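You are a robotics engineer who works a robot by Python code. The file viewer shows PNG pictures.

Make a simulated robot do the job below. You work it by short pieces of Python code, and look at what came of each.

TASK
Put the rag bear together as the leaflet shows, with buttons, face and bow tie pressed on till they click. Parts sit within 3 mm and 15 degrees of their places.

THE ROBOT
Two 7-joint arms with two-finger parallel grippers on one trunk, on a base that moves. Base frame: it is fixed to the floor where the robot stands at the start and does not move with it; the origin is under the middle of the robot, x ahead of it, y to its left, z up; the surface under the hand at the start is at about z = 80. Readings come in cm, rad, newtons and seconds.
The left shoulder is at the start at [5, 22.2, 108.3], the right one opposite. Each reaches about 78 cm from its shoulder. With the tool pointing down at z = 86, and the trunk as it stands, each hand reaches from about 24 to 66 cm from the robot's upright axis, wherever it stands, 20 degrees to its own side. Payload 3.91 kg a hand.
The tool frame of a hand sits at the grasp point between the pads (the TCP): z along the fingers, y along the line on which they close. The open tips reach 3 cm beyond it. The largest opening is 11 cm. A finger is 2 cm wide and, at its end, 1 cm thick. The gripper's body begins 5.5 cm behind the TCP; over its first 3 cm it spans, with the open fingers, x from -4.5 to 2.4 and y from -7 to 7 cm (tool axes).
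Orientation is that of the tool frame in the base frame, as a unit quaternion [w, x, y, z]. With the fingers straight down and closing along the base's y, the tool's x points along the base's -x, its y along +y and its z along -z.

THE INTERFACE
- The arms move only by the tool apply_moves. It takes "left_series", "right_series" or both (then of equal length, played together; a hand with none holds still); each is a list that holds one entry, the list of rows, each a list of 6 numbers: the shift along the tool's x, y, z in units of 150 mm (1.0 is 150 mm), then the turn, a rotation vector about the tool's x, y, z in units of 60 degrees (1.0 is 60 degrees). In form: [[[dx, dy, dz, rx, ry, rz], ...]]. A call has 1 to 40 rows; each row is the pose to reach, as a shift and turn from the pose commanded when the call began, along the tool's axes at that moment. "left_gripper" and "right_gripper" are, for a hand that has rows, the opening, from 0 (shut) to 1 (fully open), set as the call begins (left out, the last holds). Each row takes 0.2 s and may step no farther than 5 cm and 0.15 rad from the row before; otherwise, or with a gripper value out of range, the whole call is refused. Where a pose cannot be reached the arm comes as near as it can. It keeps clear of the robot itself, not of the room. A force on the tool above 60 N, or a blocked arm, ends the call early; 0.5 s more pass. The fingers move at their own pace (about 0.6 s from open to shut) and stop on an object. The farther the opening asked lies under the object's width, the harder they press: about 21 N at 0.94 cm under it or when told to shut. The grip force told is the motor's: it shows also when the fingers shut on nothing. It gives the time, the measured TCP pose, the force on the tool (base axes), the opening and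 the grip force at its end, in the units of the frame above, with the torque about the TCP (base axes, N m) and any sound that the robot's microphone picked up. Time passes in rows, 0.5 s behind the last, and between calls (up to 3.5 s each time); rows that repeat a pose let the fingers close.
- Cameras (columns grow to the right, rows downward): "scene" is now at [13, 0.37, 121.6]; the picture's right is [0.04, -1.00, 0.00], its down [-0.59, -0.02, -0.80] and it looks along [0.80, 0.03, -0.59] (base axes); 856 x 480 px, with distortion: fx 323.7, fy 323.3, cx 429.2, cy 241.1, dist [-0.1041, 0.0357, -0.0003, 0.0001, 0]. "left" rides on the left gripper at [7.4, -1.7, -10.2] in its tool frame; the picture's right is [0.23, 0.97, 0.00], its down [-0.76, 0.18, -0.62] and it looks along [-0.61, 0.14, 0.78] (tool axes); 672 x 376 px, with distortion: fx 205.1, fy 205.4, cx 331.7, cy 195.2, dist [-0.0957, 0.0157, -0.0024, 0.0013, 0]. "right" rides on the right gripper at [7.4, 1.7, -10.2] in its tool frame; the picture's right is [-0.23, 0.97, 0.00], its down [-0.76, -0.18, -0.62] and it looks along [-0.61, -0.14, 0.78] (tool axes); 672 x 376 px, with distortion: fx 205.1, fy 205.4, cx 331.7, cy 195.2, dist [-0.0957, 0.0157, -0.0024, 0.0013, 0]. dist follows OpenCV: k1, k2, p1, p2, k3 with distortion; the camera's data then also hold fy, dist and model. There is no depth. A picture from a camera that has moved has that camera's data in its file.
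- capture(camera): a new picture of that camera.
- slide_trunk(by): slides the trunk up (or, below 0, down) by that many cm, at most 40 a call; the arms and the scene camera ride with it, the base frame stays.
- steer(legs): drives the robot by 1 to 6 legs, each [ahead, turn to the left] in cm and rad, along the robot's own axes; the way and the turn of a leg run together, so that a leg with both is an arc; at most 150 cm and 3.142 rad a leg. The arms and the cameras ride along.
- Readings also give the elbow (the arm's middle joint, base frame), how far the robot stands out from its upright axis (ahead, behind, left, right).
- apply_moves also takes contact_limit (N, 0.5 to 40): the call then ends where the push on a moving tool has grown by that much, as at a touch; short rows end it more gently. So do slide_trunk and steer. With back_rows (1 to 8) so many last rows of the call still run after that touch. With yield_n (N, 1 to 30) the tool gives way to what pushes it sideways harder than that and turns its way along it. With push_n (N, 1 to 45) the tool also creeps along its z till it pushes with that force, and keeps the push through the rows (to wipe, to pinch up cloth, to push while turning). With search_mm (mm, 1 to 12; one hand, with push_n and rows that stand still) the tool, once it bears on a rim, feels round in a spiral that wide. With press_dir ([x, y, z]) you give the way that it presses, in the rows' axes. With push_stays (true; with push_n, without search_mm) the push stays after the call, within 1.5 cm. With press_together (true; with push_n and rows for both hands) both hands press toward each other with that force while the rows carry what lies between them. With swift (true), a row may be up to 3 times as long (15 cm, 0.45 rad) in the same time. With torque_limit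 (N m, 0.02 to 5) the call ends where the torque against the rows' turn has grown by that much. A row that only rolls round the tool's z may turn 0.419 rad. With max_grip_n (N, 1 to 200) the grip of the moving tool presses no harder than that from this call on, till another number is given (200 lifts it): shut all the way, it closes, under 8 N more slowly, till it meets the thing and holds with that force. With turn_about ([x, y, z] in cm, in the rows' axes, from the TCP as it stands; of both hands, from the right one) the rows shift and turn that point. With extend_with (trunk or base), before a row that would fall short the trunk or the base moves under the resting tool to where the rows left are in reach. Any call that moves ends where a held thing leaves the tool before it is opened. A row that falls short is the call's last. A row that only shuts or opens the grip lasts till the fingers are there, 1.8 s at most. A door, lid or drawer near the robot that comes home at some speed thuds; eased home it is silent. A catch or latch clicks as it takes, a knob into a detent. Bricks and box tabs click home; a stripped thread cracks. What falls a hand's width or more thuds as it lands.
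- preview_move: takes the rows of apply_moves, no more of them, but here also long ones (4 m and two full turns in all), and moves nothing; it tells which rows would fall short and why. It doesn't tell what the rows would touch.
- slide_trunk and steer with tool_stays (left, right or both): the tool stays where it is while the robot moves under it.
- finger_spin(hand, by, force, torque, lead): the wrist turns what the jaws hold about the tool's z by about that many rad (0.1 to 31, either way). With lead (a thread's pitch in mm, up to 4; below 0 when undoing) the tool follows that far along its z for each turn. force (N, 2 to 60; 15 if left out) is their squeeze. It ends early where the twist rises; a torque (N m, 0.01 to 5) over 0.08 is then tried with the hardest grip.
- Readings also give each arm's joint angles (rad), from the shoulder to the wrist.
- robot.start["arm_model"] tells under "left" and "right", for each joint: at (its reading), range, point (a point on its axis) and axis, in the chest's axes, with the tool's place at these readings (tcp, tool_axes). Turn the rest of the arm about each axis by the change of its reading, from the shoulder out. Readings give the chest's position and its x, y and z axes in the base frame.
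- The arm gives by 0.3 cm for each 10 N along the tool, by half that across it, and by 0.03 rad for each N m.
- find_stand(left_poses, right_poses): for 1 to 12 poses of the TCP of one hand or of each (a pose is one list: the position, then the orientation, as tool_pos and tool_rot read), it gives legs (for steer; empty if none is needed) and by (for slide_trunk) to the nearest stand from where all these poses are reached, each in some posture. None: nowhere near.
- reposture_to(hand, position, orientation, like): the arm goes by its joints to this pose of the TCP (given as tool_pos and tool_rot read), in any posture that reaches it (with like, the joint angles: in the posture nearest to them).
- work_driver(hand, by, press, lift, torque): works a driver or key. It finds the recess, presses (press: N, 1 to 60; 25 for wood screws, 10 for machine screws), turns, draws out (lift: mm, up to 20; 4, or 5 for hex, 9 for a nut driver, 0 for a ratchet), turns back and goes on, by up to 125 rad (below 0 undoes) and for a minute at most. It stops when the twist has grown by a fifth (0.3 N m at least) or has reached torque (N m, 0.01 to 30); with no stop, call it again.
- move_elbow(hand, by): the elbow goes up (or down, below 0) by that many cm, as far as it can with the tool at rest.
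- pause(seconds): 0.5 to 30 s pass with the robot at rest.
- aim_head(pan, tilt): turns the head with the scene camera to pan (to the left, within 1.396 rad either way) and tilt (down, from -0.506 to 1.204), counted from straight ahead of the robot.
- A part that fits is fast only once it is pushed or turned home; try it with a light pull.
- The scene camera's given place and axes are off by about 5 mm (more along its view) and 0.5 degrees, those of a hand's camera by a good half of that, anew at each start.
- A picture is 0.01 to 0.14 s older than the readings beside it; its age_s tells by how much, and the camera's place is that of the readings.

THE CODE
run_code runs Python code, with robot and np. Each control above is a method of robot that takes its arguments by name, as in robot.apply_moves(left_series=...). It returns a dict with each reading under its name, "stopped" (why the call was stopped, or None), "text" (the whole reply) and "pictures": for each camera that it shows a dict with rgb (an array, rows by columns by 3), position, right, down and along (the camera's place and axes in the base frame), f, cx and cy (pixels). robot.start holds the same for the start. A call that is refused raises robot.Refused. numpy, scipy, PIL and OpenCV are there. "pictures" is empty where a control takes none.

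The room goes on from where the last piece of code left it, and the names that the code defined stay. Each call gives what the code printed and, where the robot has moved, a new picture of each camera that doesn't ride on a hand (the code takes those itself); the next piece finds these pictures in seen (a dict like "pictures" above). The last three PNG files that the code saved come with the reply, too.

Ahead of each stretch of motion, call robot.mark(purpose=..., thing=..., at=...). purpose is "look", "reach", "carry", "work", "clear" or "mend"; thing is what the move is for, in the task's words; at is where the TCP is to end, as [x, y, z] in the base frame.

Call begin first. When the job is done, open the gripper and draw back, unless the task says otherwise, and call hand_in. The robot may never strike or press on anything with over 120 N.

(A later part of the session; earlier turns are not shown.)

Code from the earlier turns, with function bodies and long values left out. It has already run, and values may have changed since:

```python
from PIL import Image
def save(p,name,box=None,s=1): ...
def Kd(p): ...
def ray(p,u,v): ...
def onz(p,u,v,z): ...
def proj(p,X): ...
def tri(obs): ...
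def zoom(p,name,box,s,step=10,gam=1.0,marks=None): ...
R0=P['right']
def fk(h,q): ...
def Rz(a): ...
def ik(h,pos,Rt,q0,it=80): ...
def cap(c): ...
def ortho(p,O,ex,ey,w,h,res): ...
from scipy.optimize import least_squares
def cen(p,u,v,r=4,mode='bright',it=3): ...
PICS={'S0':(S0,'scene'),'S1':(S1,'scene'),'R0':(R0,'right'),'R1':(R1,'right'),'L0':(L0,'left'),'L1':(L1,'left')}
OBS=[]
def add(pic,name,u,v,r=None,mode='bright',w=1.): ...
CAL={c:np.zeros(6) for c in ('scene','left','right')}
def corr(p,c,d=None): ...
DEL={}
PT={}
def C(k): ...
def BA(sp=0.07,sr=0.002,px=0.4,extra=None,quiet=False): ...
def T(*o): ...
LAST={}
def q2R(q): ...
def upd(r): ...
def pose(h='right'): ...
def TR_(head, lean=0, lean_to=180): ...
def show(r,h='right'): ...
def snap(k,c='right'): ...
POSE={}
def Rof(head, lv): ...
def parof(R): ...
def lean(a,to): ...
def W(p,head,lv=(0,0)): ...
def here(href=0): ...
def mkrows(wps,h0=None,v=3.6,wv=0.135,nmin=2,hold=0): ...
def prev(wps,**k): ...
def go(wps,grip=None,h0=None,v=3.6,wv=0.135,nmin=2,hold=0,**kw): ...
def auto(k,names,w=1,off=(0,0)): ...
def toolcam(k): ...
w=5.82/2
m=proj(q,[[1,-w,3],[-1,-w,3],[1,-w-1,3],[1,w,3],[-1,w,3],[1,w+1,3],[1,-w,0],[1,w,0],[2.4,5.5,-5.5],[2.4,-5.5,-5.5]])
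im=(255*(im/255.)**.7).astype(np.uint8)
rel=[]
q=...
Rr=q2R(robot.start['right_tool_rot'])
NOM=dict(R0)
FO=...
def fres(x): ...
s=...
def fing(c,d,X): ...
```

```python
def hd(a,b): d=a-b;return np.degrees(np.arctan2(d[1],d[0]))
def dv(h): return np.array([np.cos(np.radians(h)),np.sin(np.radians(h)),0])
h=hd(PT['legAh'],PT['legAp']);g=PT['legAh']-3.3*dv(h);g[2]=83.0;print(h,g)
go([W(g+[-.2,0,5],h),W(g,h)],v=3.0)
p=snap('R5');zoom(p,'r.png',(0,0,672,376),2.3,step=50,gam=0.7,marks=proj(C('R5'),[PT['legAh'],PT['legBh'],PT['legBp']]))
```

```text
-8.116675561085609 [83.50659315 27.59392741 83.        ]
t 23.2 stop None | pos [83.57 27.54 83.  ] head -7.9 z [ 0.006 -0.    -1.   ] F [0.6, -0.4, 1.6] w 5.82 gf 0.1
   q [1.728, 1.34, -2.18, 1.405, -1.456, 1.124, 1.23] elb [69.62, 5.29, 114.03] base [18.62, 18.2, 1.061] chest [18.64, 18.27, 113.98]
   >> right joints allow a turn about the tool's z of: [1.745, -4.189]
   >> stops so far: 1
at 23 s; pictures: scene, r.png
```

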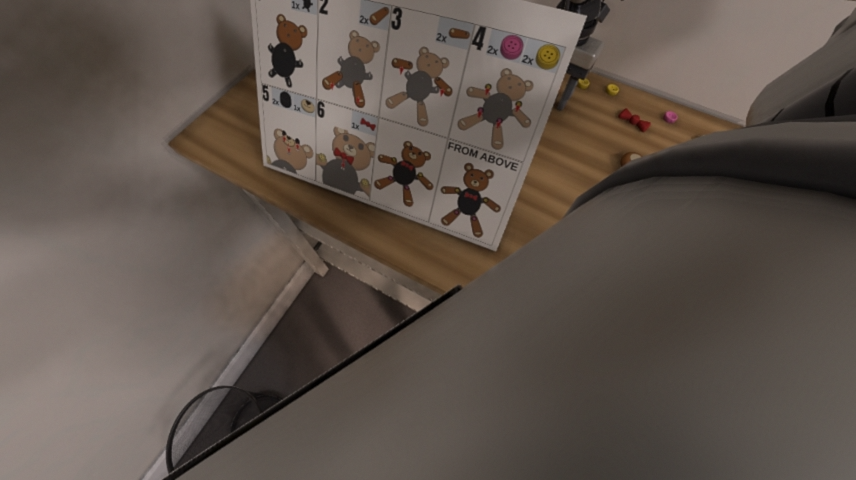

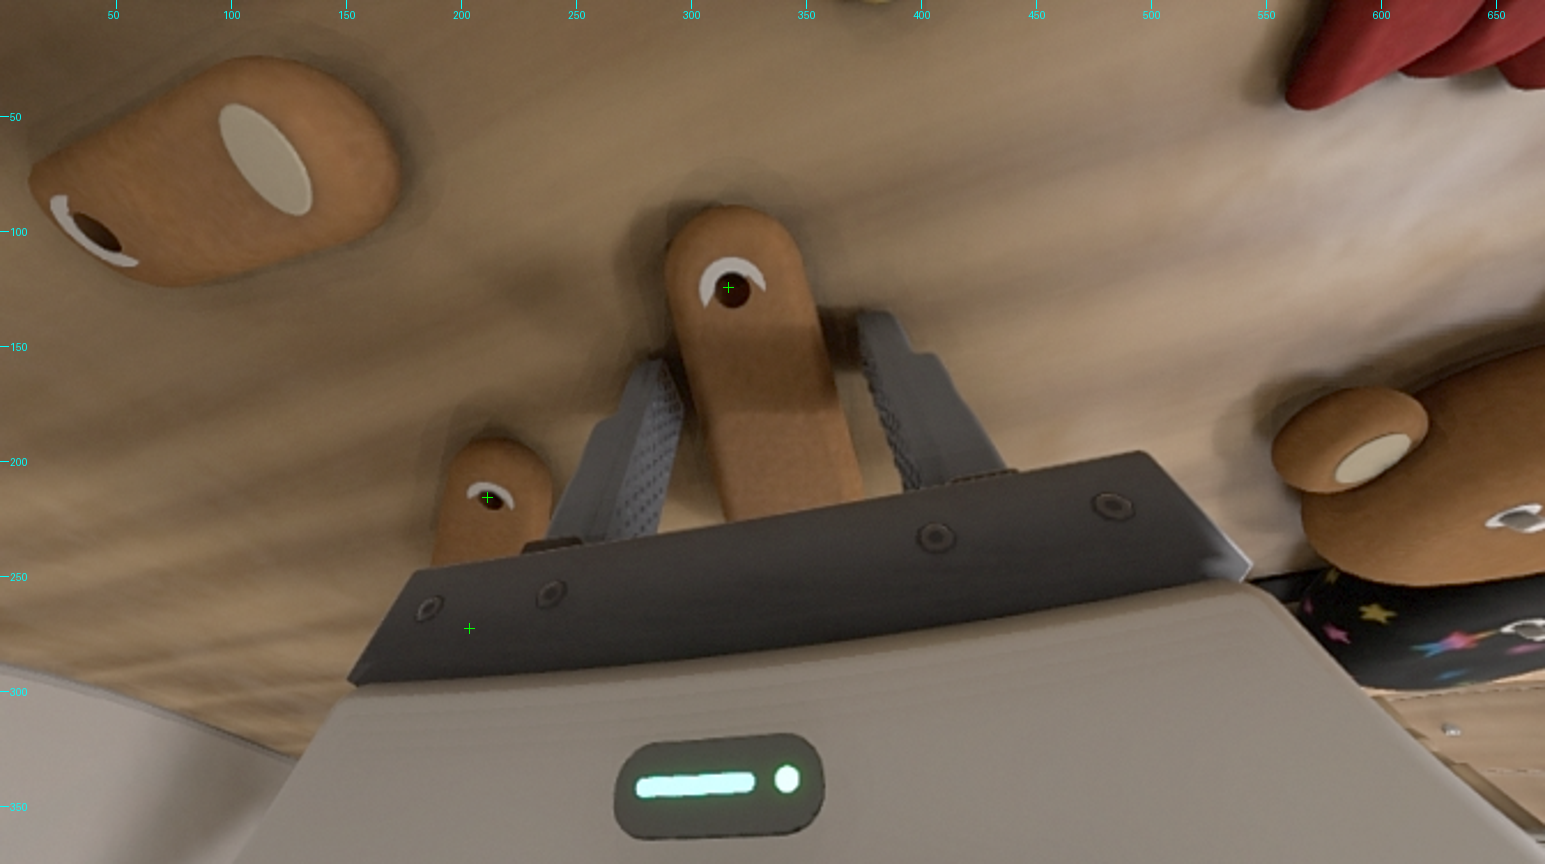

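```python
add('R5','legAh',317.8,125.4,11,'dark');add('R5','legBh',212.7,216.8,w=.7);add('R5','armLh',41.5,100.5,w=.5);add('R5','armLp',115,68.8,w=.4)
add('R5','studEL',661,225,w=.25)
BA(sp=0.1,sr=0.003,extra=fing,quiet=True)
for n in('legAh','legBh','armLh','armLp'): print(n,PT[n].round(2))
print(DEL['R5'].round(3),corr(NOM,CAL['right'])['position'])
def grip(w,**kw):
    r=upd(robot.apply_moves(right_series=[[[0]*6]],right_gripper=w/11.,**kw));show(r);return r
grip(0)
p=snap('R6');zoom(p,'r.png',(230,60,440,250),5,gam=0.7)
```

```text
legAh [86.71 27.08 81.77]
legBh [83.25 37.76 81.71]
armLh [94.37 41.47 81.59]
armLp [93.39 34.88 82.47]
[ 0.033  0.032 -0.017  0.    -0.    -0.001] [  6.93081477   1.53356184 -10.08380845]
t 24.2 stop None | pos [83.57 27.54 83.  ] head -7.9 z [ 0.006 -0.    -1.   ] F [-0.4, -0.6, -0.4] w 3.94 gf 20.5
   q [1.726, 1.34, -2.18, 1.407, -1.456, 1.124, 1.23] elb [69.62, 5.29, 114.03] base [18.62, 18.2, 1.061] chest [18.64, 18.27, 113.98]
   >> right joints allow a turn about the tool's z of: [1.745, -4.189]
   >> stops so far: 1
at 24 s; pictures: scene, r.png
```

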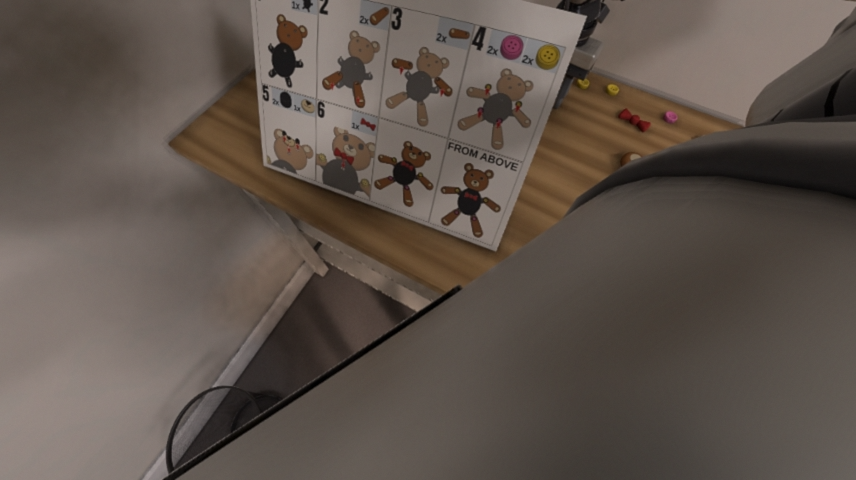

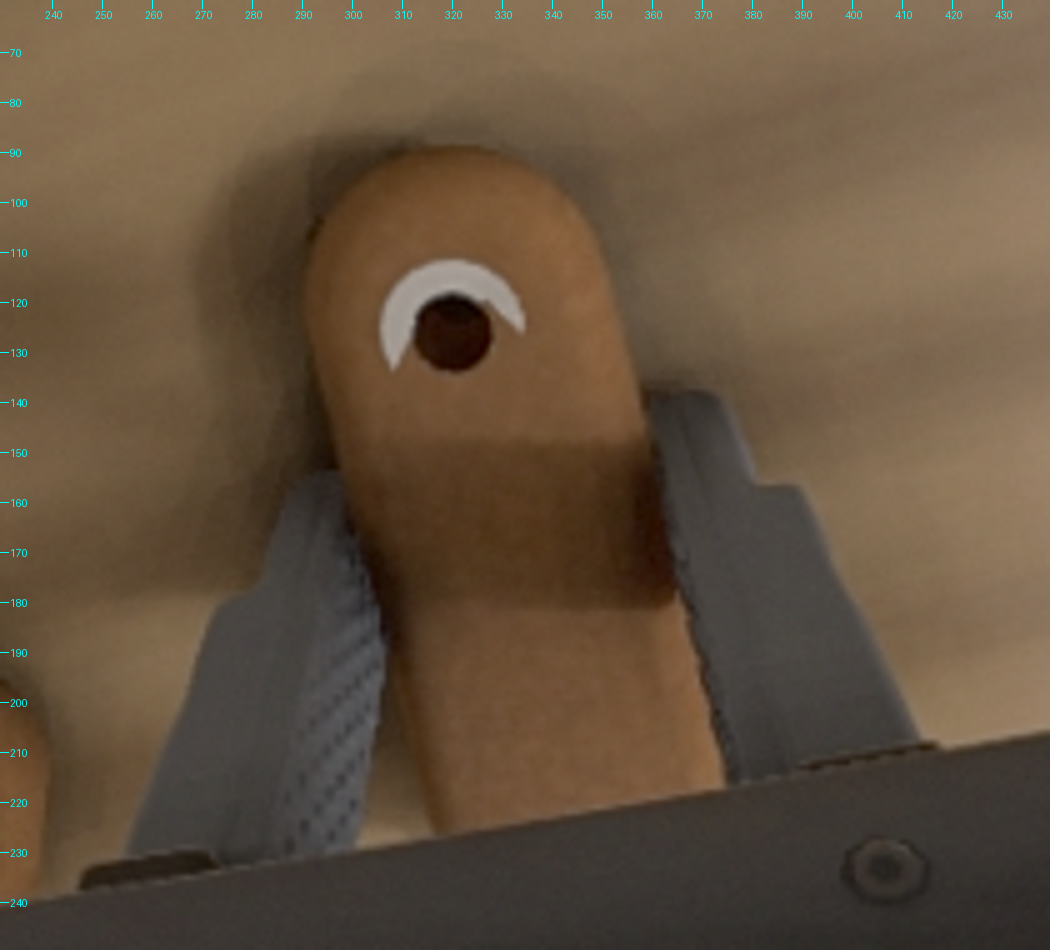

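```python
def intool(k,u,v,zt):
    q=corr(NOM,CAL['right']);r=ray(q,u,v);return q['position']+r*(zt-q['position'][2])/r[2]
u,v=cen(PICS['R6'][0],320.3,126,11,'dark');ZH=83.0-PT['legAh'][2];print(u,v,intool('R6',u,v,ZH))
robot.mark(purpose='carry',thing='leg',at=[48.3,3.5,83.4])
go([W([83.5,27.4,87],-8),W([82.5,24,93],3)])
r=upd(robot.steer(legs=[[0,np.radians(-19)]]));show(r)
if not r['stopped']:
    r=upd(robot.steer(legs=[[0,np.radians(-33)]],tool_stays='right'));show(r)
p=snap('R7');zoom(p,'r.png',(0,0,672,376),2.3,step=50,gam=0.7)
```

```text
320.40568890848243 126.78142370360773 [3.06646707 0.01425101 1.2331853 ]
t 25.6 stop None | pos [82.65 24.05 93.27] head 2.9 z [-0.006  0.004 -1.   ] F [0.0, -0.7, 0.5] w 3.94 gf 20.7
   q [1.943, 1.553, -2.009, 1.583, -1.559, 1.503, 1.038] elb [67.56, -0.41, 113.81] base [18.62, 18.2, 1.061] chest [18.64, 18.28, 113.98]
   >> right joints allow a turn about the tool's z of: [1.92, -4.014]
   >> stops so far: 1
t 27.2 stop None | pos [81.04  2.78 93.17] head -16.4 z [-0.005  0.005 -1.   ] F [0.5, 0.6, -0.6] w 3.94 gf 20.8
   q [1.939, 1.552, -2.009, 1.581, -1.557, 1.499, 1.04] elb [58.83, -15.31, 113.95] base [18.77, 18.02, 0.731] chest [18.63, 18.3, 113.98]
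   >> stops so far: 1
t 32.6 stop None | pos [80.84  1.85 93.02] head -17.5 z [-0.006  0.003 -1.   ] F [-1.1, -0.1, -0.2] w 3.94 gf 20.5
   q [1.677, 0.471, -1.899, 0.901, -1.312, 1.415, 0.834] elb [55.24, -11.39, 115.94] base [18.92, 18.41, 0.135] chest [18.73, 18.32, 113.87]
   >> stops so far: 1
at 33 s; pictures: scene, r.png
```

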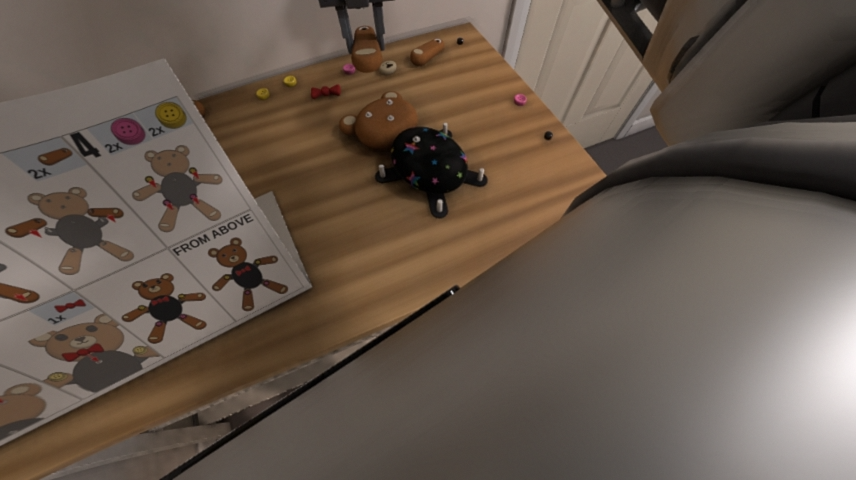

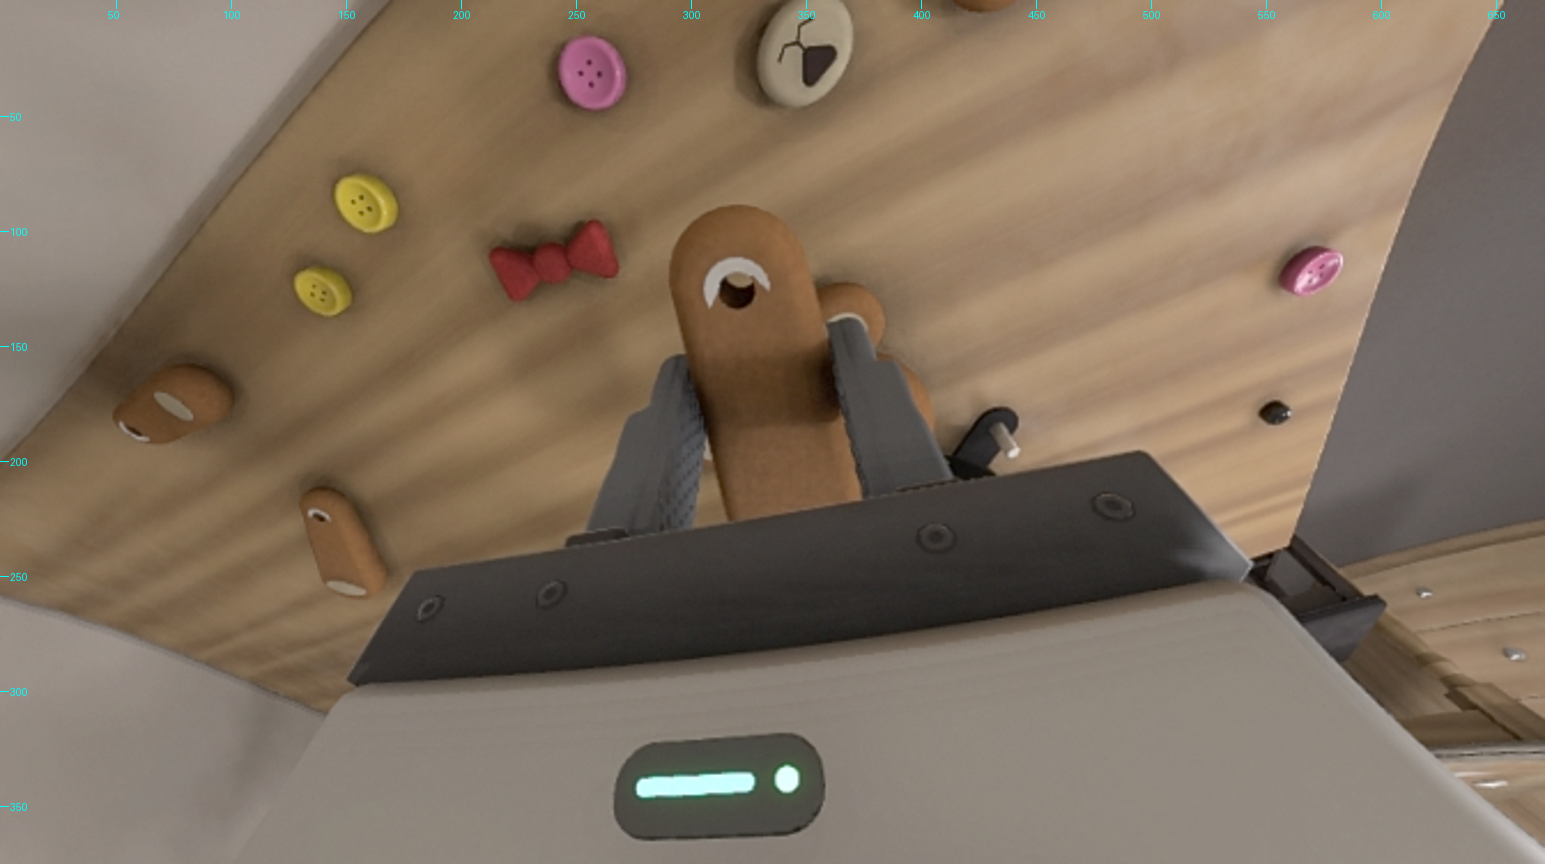

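```python
snap('S7','scene')
zoom(PICS['R7'][0],'a.png',(120,0,400,150),5.5,gam=0.8)
HO=np.array([3.07,0.01])
def tcp_for(P,head,off,z,lv=(0,0)):
    R=Rof(head,lv);t=np.array(P)-R@np.r_[off,0];t[2]=z;return t
t=tcp_for(PT['hipL'],-15,HO+[1.0,2.1],87.0);print(t)
wp=[W([62,4.5,92.5],-16),W(t+[1.2,0,3.2],-15),W(t,-15)]
prev(wp)
go(wp)
p=snap('R8');snap('S8','scene');zoom(p,'r.png',(0,0,672,376),2.3,step=50,gam=0.7,marks=proj(C('R8'),[PT[n] for n in('hipL','hipR','sb','sp','sg','sG','sP')]))
```

```text
[48.13465686  5.69096217 87.        ]
12 rows: every row is in reach
t 35.5 stop None | pos [48.44  5.54 87.16] head -15.1 z [-0.002  0.002 -1.   ] F [-0.2, 0.1, -0.4] w 3.94 gf 20.9
   q [1.73, 0.866, -2.082, 2.416, -1.799, 1.234, 1.962] elb [49.83, -21.52, 116.18] base [18.92, 18.41, 0.135] chest [18.66, 18.25, 113.66]
   >> right joints allow a turn about the tool's z of: [1.047, -5.061]
   >> stops so far: 1
at 35 s; pictures: scene, a.png, r.png
```

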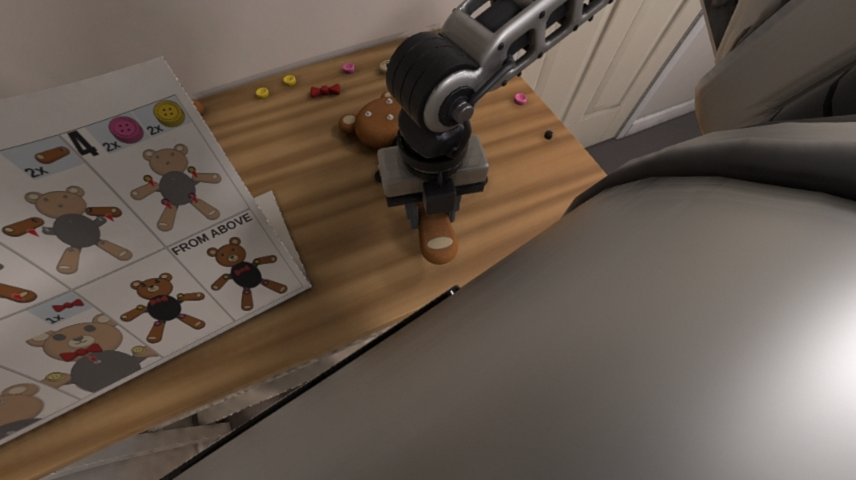

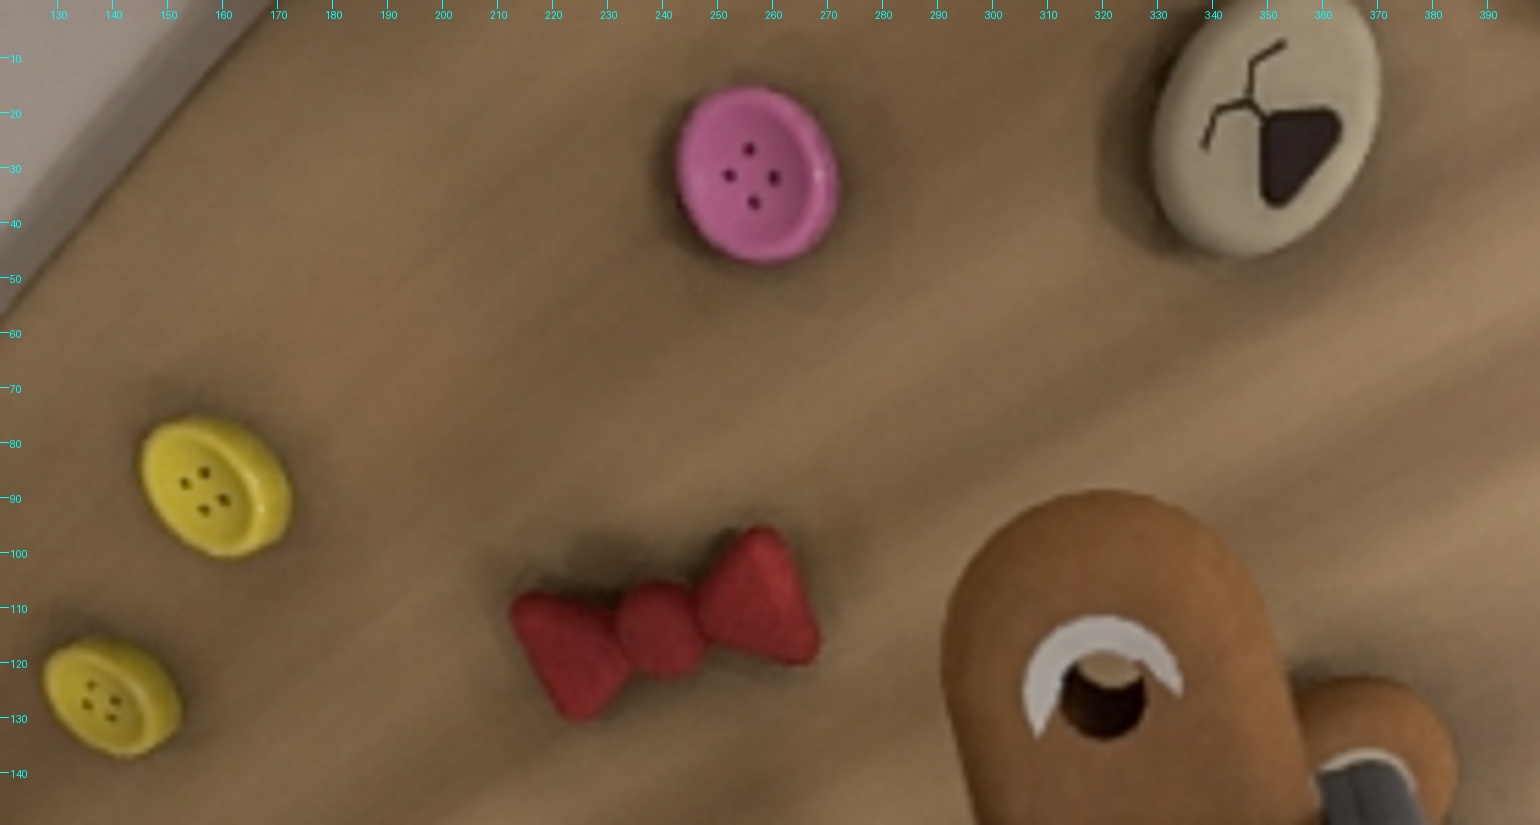

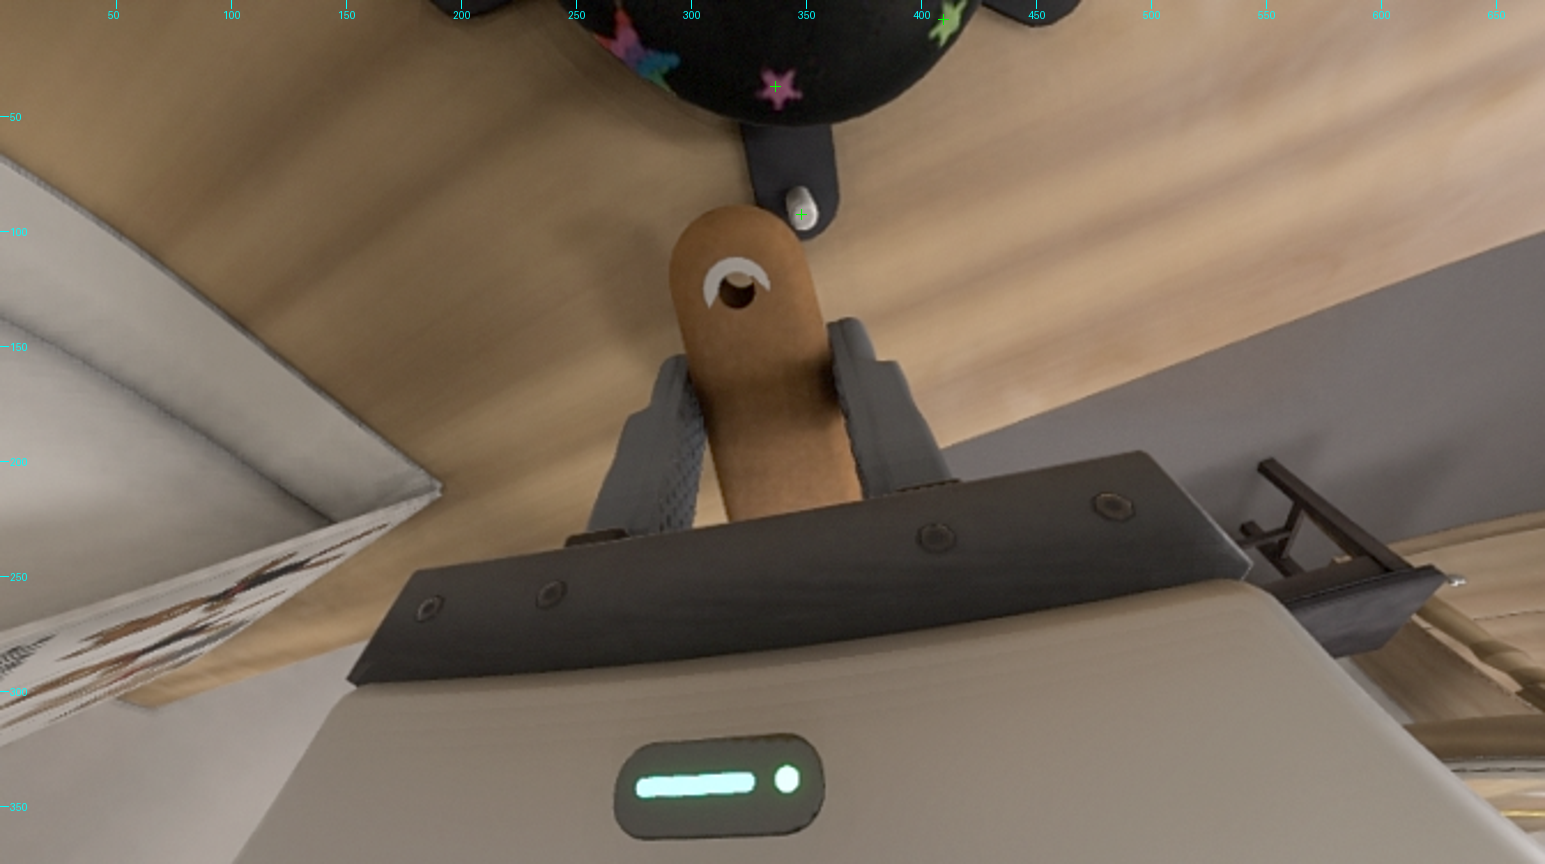

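```python
zoom(PICS['R8'][0],'r.png',(295,65,375,145),13,step=5,gam=0.7)
zoom(PICS['R8'][0],'a.png',(240,0,440,70),7,gam=0.7)
zoom(PICS['S7'][0],'l.png',(240,20,560,230),4.5,gam=0.8)
```

```text
at 35 s; pictures: r.png, a.png, l.png
```

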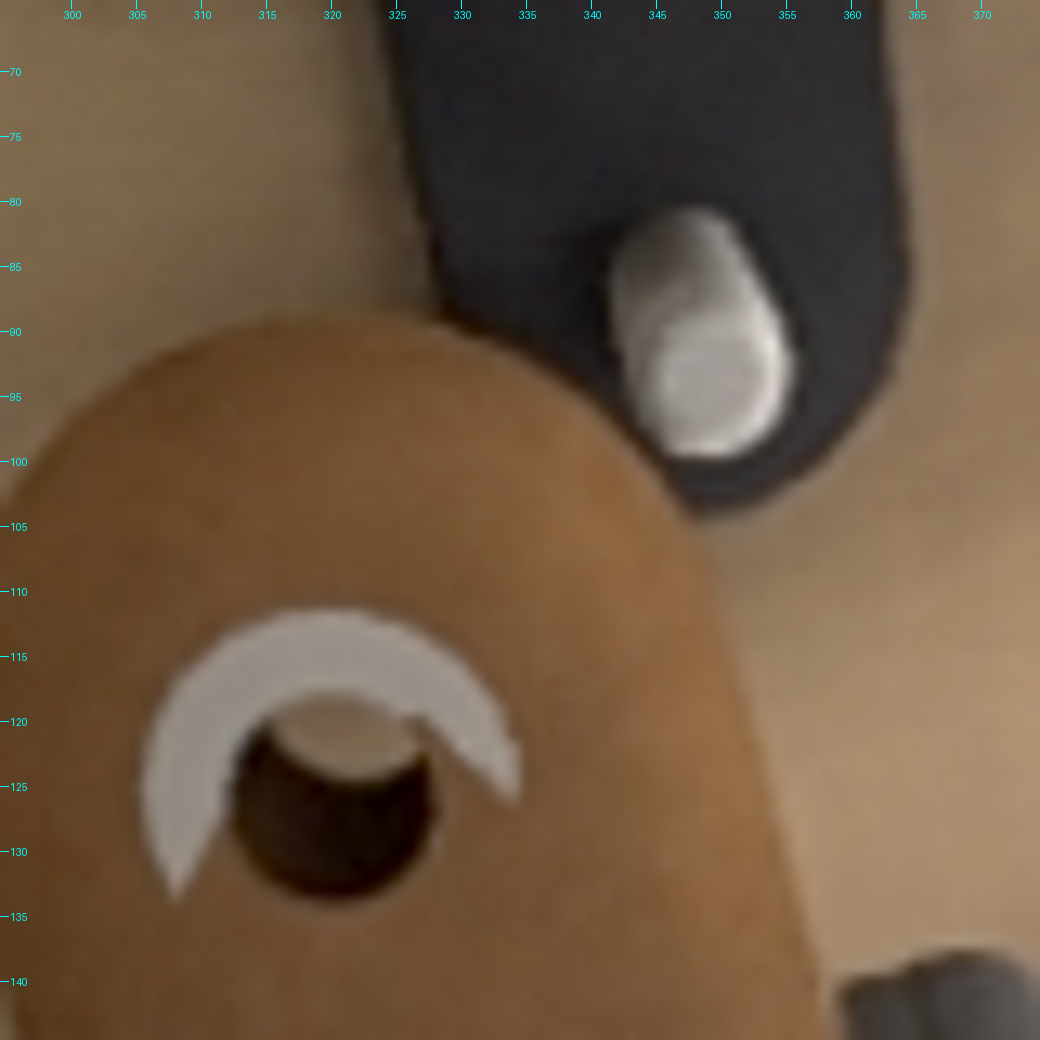

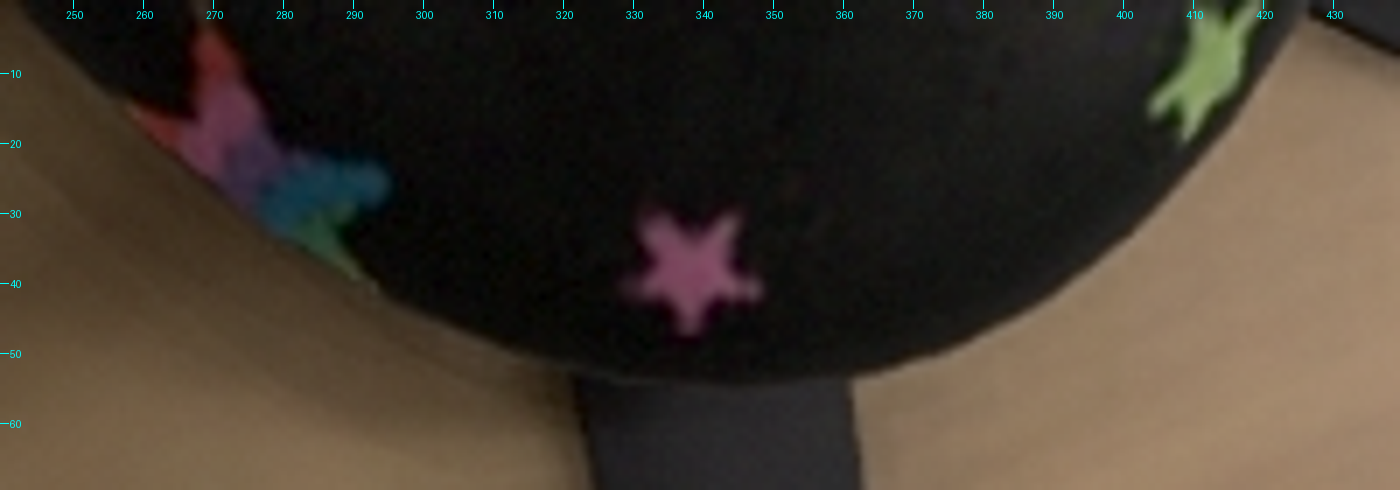

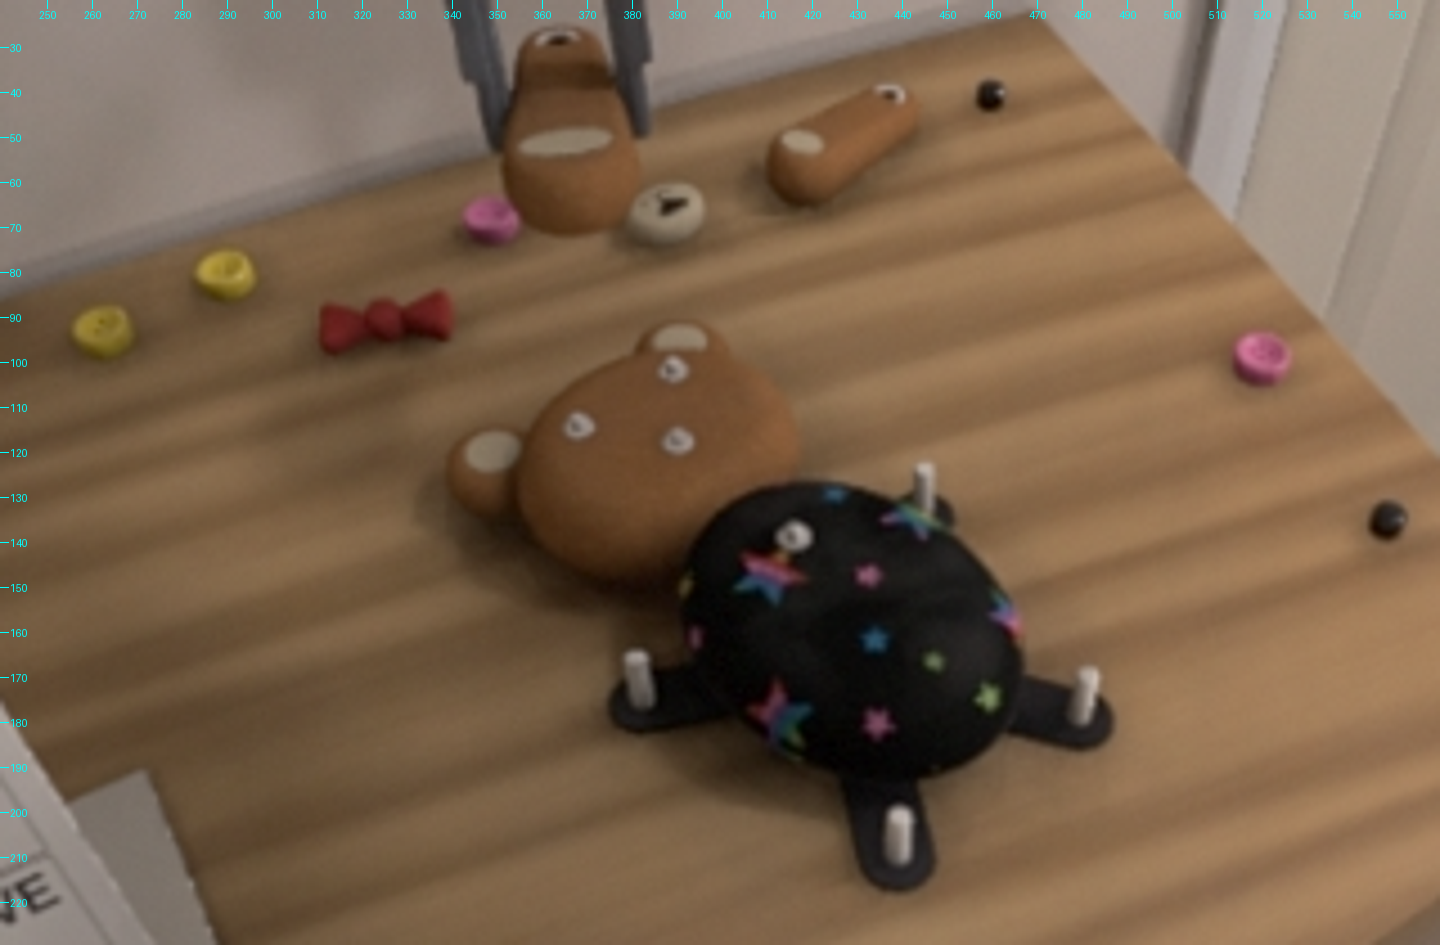

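```python
auto('S7',['sb','sp','sg','sG','sP','eye1','pink1','eye2','studB','studN','studEL','studER'])
for n,(u,v) in dict(shL=(381,165.3),shR=(445.2,123.4),hipL=(439.3,200),hipR=(481.4,169),armRh=(437,40.6),armRp=(417.7,51),leafFR=(272.3,190.6)).items(): add('S7',n,u,v,w=.6)
add('R8','hipL',349.1,93.4);add('R8','sP',337.9,37.7);add('R8','sG',412.6,8.2,w=.5)
add('R7','shR',440,196.8,w=.6);add('R7','eye1',553.8,178.8,9,'dark',w=.6);add('R7','legBh',138.3,224.3,w=.5);add('R7','armLp',75,176,w=.4);add('R7','legBp',149.5,255.5,w=.4)
# small parts: centre of the four holes / knot / nose
for n,o in dict(pink2=[('R7',256.2,31.5),('S2',211.3,106.8),('S7',348.7,66.7)],y1=[('R7',156.6,88.8),('S2',148.2,127.4),('S7',289.8,79.2)],y2=[('R7',138,127.1),('S2',117.7,144.1),('S7',262.6,91.8)],
   knot=[('R7',239.6,114.2),('S2',183.7,136.1),('S7',324.7,90.5),('S1',394.8,233.8),('S0',402.5,201.2)],nosetri=[('R7',354.3,26.3),('S2',250.4,101.3),('S7',388.6,65),('S1',458.4,231),('R1',382.8,212.3)]).items():
    for k,u,v in o: add(k,n,u,v,w=.6)
BA(sp=0.1,sr=0.003,extra=fing)
for n in PT: print(n,PT[n].round(2))
print(DEL['R8'].round(3),corr(NOM,CAL['right'])['position'])
zp=POSE['R8'][0][2]+DEL['R8'][2]-PT['hipL'][2];ZH=83.0+DEL['R5'][2]-PT['legAh'][2]
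print('pin',intool('R8',349.1,93.4,zp),'base',intool('R8',347.2,86.3,zp+2.6))
print('hole',intool('R8',320.2,125.8,ZH),intool('R8',321.7,117.6,ZH+1.9))
print('dia',np.linalg.norm(intool('R8',342.8,93.4,zp)-intool('R8',355.6,93.4,zp)),np.linalg.norm(intool('R8',312.3,125.8,ZH)-intool('R8',328.1,125.8,ZH)))
```

```text
sb 0.1 0.2; sp 0.1 0.2; sg 0.1 0.2; sG 0.1 0.1; sP 0.1 0.1; eye1 0.1 -0.0; pink1 -0.1 0.2; eye2 -0.0 0.2; studB 0.2 0.2; studN 0.0 0.3; studEL -0.2 0.2; studER 0.0 0.0; 
L0 6 rms 0.15 []
L1 12 rms 0.29 [('leafFR', [-1.1, -0.5])]
R0 15 rms 0.2 []
R1 21 rms 0.21 []
R4 17 rms 0.22 [('armLp', [-0.2, 1.0])]
R5 5 rms 0.26 []
R7 10 rms 0.17 []
R8 3 rms 0.21 []
S0 24 rms 0.17 []
S1 24 rms 0.2 []
S2 29 rms 0.24 []
S7 24 rms 0.17 []
scene [ 0.108 -0.213 -0.147  0.002  0.     0.001]
left [-0.209 -0.018 -0.117 -0.    -0.003 -0.003]
right [-0.059  0.326  0.363 -0.002  0.003  0.003]
corner [ 37.58 -26.44  79.58]
eye1 [ 56.78 -22.42  80.28]
eye2 [ 89.17 -22.12  80.21]
leafFR [67.37 25.6  80.16]
pink1 [ 66.86 -23.13  80.53]
sG [54.   -2.13 83.52]
sP [54.58  1.87 83.71]
sb [57.39  0.53 84.3 ]
sg [55.68 -0.86 84.29]
sp [60.1  -0.6  84.31]
st [64.33 -1.36 84.2 ]
studB [62.86  0.95 84.39]
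studEL [71.92  5.71 84.17]
studER [73.11  1.3  84.2 ]
studN [69.41  2.7  84.19]
armLh [94.32 41.45 81.62]
armLp [93.34 34.86 82.51]
armRh [ 89.42 -16.55  81.7 ]
armRp [ 86.65 -10.59  82.51]
hipL [51.51  2.59 82.76]
hipR [53.88 -6.11 82.66]
legAh [86.68 27.08 81.81]
legAp [78.71 28.22 82.55]
legBh [83.22 37.75 81.75]
legBp [77.6  43.59 82.54]
shL [61.7   7.88 82.69]
shR [65.3  -5.66 82.68]
knot [86.22 10.14 80.68]
nosetri [86.63 -3.94 81.37]
pink2 [90.77  3.45 80.91]
y1 [93.07 15.63 80.82]
y2 [92.01 21.58 80.83]
[ 0.027  0.029 -0.052  0.001 -0.     0.   ] [  6.94498079   1.53278764 -10.07852693]
pin [3.75082635 2.00636962 4.34429227] base [3.71192591 2.04465982 6.94429227]
hole [3.13816974 0.02215011 1.20203317] [ 2.99213559e+00 -6.84379558e-04  3.10203317e+00]
dia 0.8394947672054439 0.8829712392574832
at 35 s; pictures: none, as the robot has not moved
```

```python
p,R=POSE['R8'];Pw=p+R@intool('R8',349.1,93.4,zp);print(Pw)
lv=lean(3,165);Rt=Rof(-15,lv);HB=np.array([3.04,0.01,3.2])
t=Pw+[0,0,0.45]-Rt@HB;print(t)
go([W(t+[0,0,.3],-15,lv),W(t,-15,lv)],v=1.0)
p=snap('R9');zoom(p,'r.png',(270,0,420,160),7,gam=0.7)
def relpin(k,names,target):
    # target in the tool frame, from the nearby marks in picture k
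    q=C(k);ob=[o for o in OBS if o[0]==k]
    return None
auto('R9',['sP'])
pp,R=POSE['R9'];print('by readings',R.T@(Pw-pp))
```

```text
[51.53317178  2.63770373 82.80384833]
[48.44160123  3.47644033 86.29036153]
t 36.7 stop None | pos [48.06  3.5  86.31] head -14.9 z [ 0.053 -0.013 -0.999] F [-0.4, 0.4, -1.0] w 3.94 gf 20.7
   q [1.754, 0.925, -2.152, 2.471, -1.906, 1.239, 1.983] elb [48.81, -22.99, 115.92] base [18.92, 18.41, 0.135] chest [18.62, 18.23, 113.4]
   >> right joints allow a turn about the tool's z of: [1.047, -5.061]
   >> stops so far: 1
sP 3.1 1.1; 
by readings [ 3.38236574 -0.05881819  3.69536453]
at 37 s; pictures: scene, r.png
```

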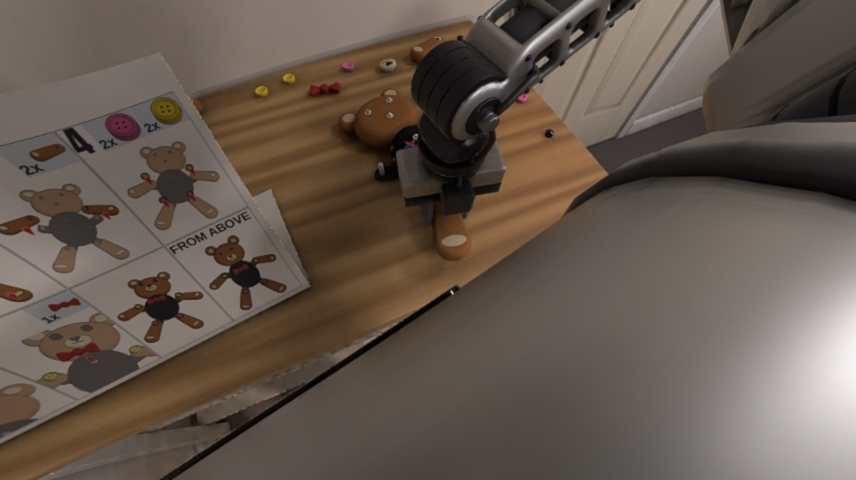

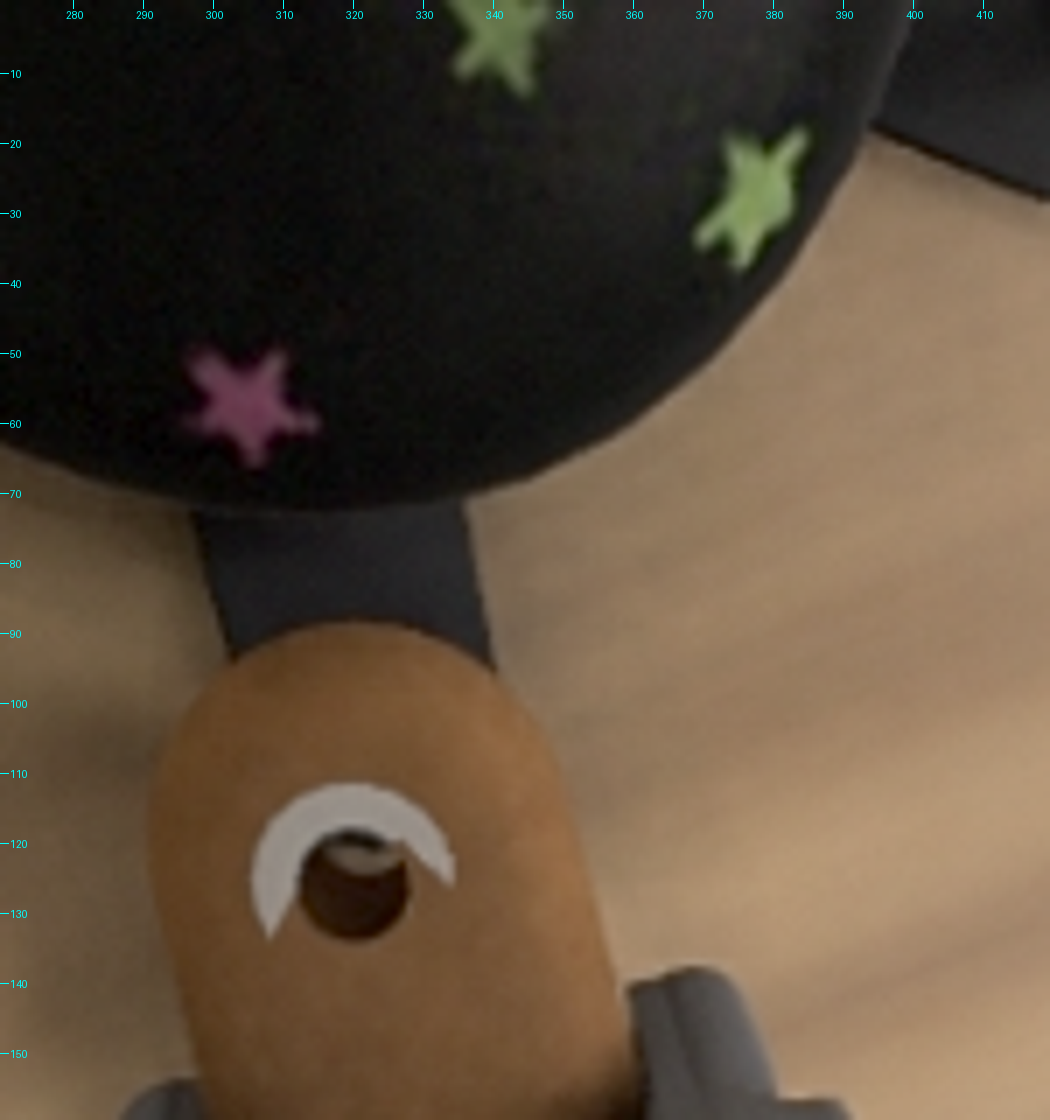

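```python
add('R9','sG',376.8,27.6,10);add('R9','sg',340.3,3.3,w=.3)
OBS[:]=[o for o in OBS if not(o[0]=='R8' and o[1] in('sP',))];add('R8','sP',337.9,37.7,12)
print([o for o in OBS if o[0] in('R8','R9')])
BA(sp=0.12,sr=0.003,extra=fing,quiet=True)
def totool(k,X):
    q=C(k);B=np.array([q['right'],q['down'],q['along']]).T;n=corr(NOM,CAL['right']);Bn=np.array([n['right'],n['down'],n['along']]).T
    return n['position']+Bn@B.T@(np.array(X)-q['position'])
for k in('R8','R9'):
    pp,R=POSE[k];print(k,DEL[k].round(3),'pin in tool',totool(k,PT['hipL']).round(2),'cam rel',(R.T@(PICS[k][0]['position']-pp)).round(2),[(o[1],(proj(C(k),PT[o[1]])[0]-o[2:4]).round(1)) for o in OBS if o[0]==k])
```

```text
[('R8', 'hipL', 349.1, 93.4, 1.0), ('R8', 'sG', 412.6, 8.2, 0.5), ('R9', 'sP', np.float64(304.91301211771497), np.float64(57.06745527986151), 1), ('R9', 'sG', np.float64(377.4072164863824), np.float64(27.939700271802902), 1.0), ('R9', 'sg', 340.3, 3.3, 0.3), ('R8', 'sP', np.float64(338.5305115554401), np.float64(37.830952999220976), 1.0)]
R8 [ 0.013  0.027 -0.056  0.    -0.    -0.   ] pin in tool [3.78 2.01 4.22] cam rel [  7.35   1.8  -10.02] [('hipL', array([ 0.1, -0. ])), ('sG', array([-0.2,  0.6])), ('sP', array([-0.1, -0.1]))]
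R9 [ 0.086  0.068  0.032  0.001 -0.001  0.001] pin in tool [3.28 0.04 3.6 ] cam rel [ 7.42  1.73 -9.96] [('sP', array([-0.1,  0.1])), ('sG', array([-0.1, -0.1])), ('sg', array([ 0.6, -0.3]))]
at 37 s; pictures: none, as the robot has not moved
```

```python
p=snap('R9b');print(POSE['R9'][0],POSE['R9b'][0],LAST['time_s'],PICS['R9'][0]['position'],p['position'],LAST['chest position'])
print(cen(p,304.9,57,12),cen(PICS['R9'][0],304.9,57,12),cen(p,377.4,27.9,10))
```

```text
[48.06  3.5  86.31] [48.06  3.5  86.31] 36.7 [5.425e+01 5.000e-02 9.666e+01] [5.425e+01 5.000e-02 9.666e+01] [18.62, 18.23, 113.4]
(np.float64(304.9019292604502), np.float64(57.05324016819194)) (np.float64(304.9028248254735), np.float64(57.07175469085981)) (np.float64(377.4426885554917), np.float64(27.965059497424136))
at 37 s; pictures: none, as the robot has not moved
```

```python
def rel(dlist,v=1.0,**kw):
    s=here(0);return go([s+np.r_[d,0,0,0] for d in dlist],v=v,**kw)
d=0.25*dv(-15)
p0=pose()[0]
r=rel([d,d+[0,0,-.3],d+[0,0,-3.3]],v=0.4,contact_limit=3.5)
print(pose()[0]-p0)
p=snap('R10');zoom(p,'r.png',(250,0,440,200),5.5,gam=0.7)
```

```text
t 39.5 stop stopped in row 11 (right hand): the force on the tool changed by as much as was asked; the commanded pose now lies on the row's line, as far along as the tool got | pos [48.19  3.48 83.2 ] head -14.9 z [ 0.053 -0.013 -0.999] F [-0.7, -0.8, 1.4] w 3.94 gf 21.2
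   q [1.662, 0.906, -2.187, 2.423, -2.016, 1.201, 1.997] elb [49.04, -22.62, 113.76] base [18.92, 18.41, 0.135] chest [18.62, 18.22, 113.39]
   >> right joints allow a turn about the tool's z of: [1.047, -5.061]
   >> stops so far: 1
   >> stopped in row 11 (right hand): the force on the tool changed by as much as was asked; the commanded pose now lies on the row's line, as far along as the tool got
[ 0.13 -0.02 -3.11]
at 39 s; pictures: scene, r.png
```

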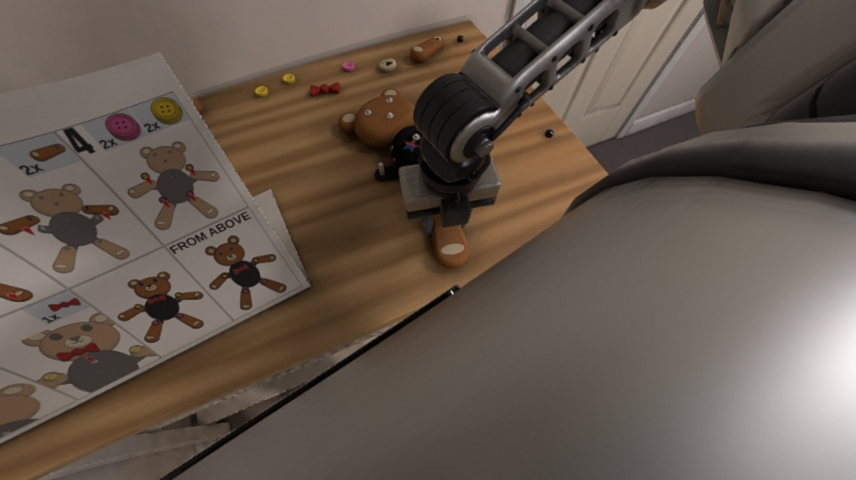

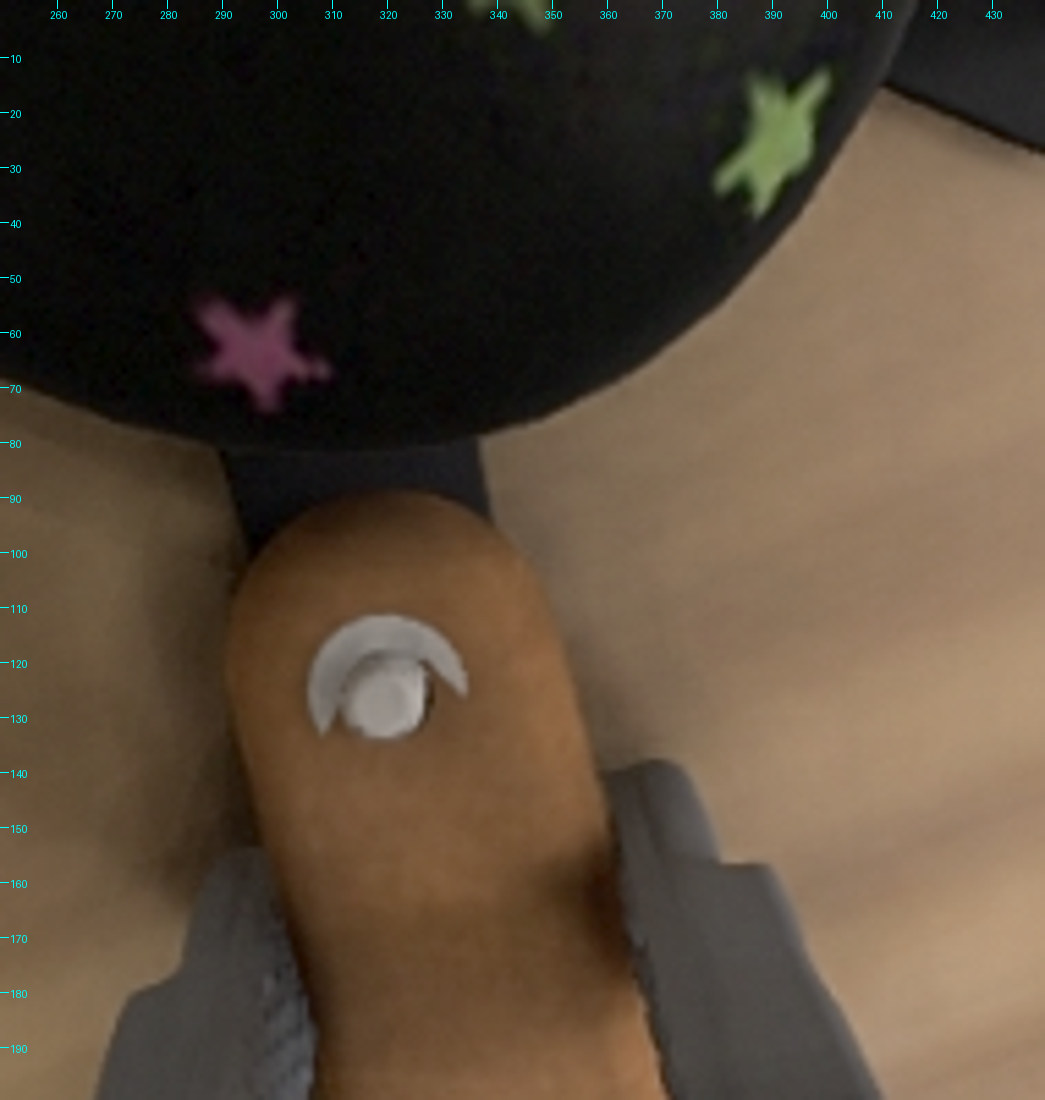

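```python
def go(wps,grip=None,h0=None,v=3.6,wv=0.135,nmin=2,hold=0,pre=0,**kw):
    rows,Q=mkrows(wps,h0,v,wv,nmin,hold);rows=[[0]*6]*pre+rows
    if grip is not None: kw['right_gripper']=grip/11.
    r=upd(robot.apply_moves(right_series=[rows],**kw));show(r);return r
s=here(0)
robot.mark(purpose='clear',thing='leg',at=[49,3.6,89])
go([s+[0.1,0,3,0,0,0],W([53,4.5,91.5],-22),W([79,10,95],-64)],grip=5.8,pre=2)
p=snap('R11');snap('S11','scene');zoom(p,'r.png',(0,0,672,376),2.3,step=50,gam=0.7)
zoom(PICS['S11'][0],'a.png',(320,70,560,290),5,gam=0.8)
```

```text
t 42.9 stop None | pos [79.19 10.1  95.03] head -64.0 z [-0.004 -0.007 -1.   ] F [-0.4, 0.5, -0.5] w 5.75 gf 0.0
   q [1.73, 0.325, -1.892, 0.93, -1.288, 1.456, 1.819] elb [55.92, -7.04, 116.95] base [18.92, 18.41, 0.135] chest [18.64, 18.24, 112.93]
   >> right joints allow a turn about the tool's z of: [1.222, -4.712]
   >> stops so far: 1
at 43 s; pictures: scene, r.png, a.png
```

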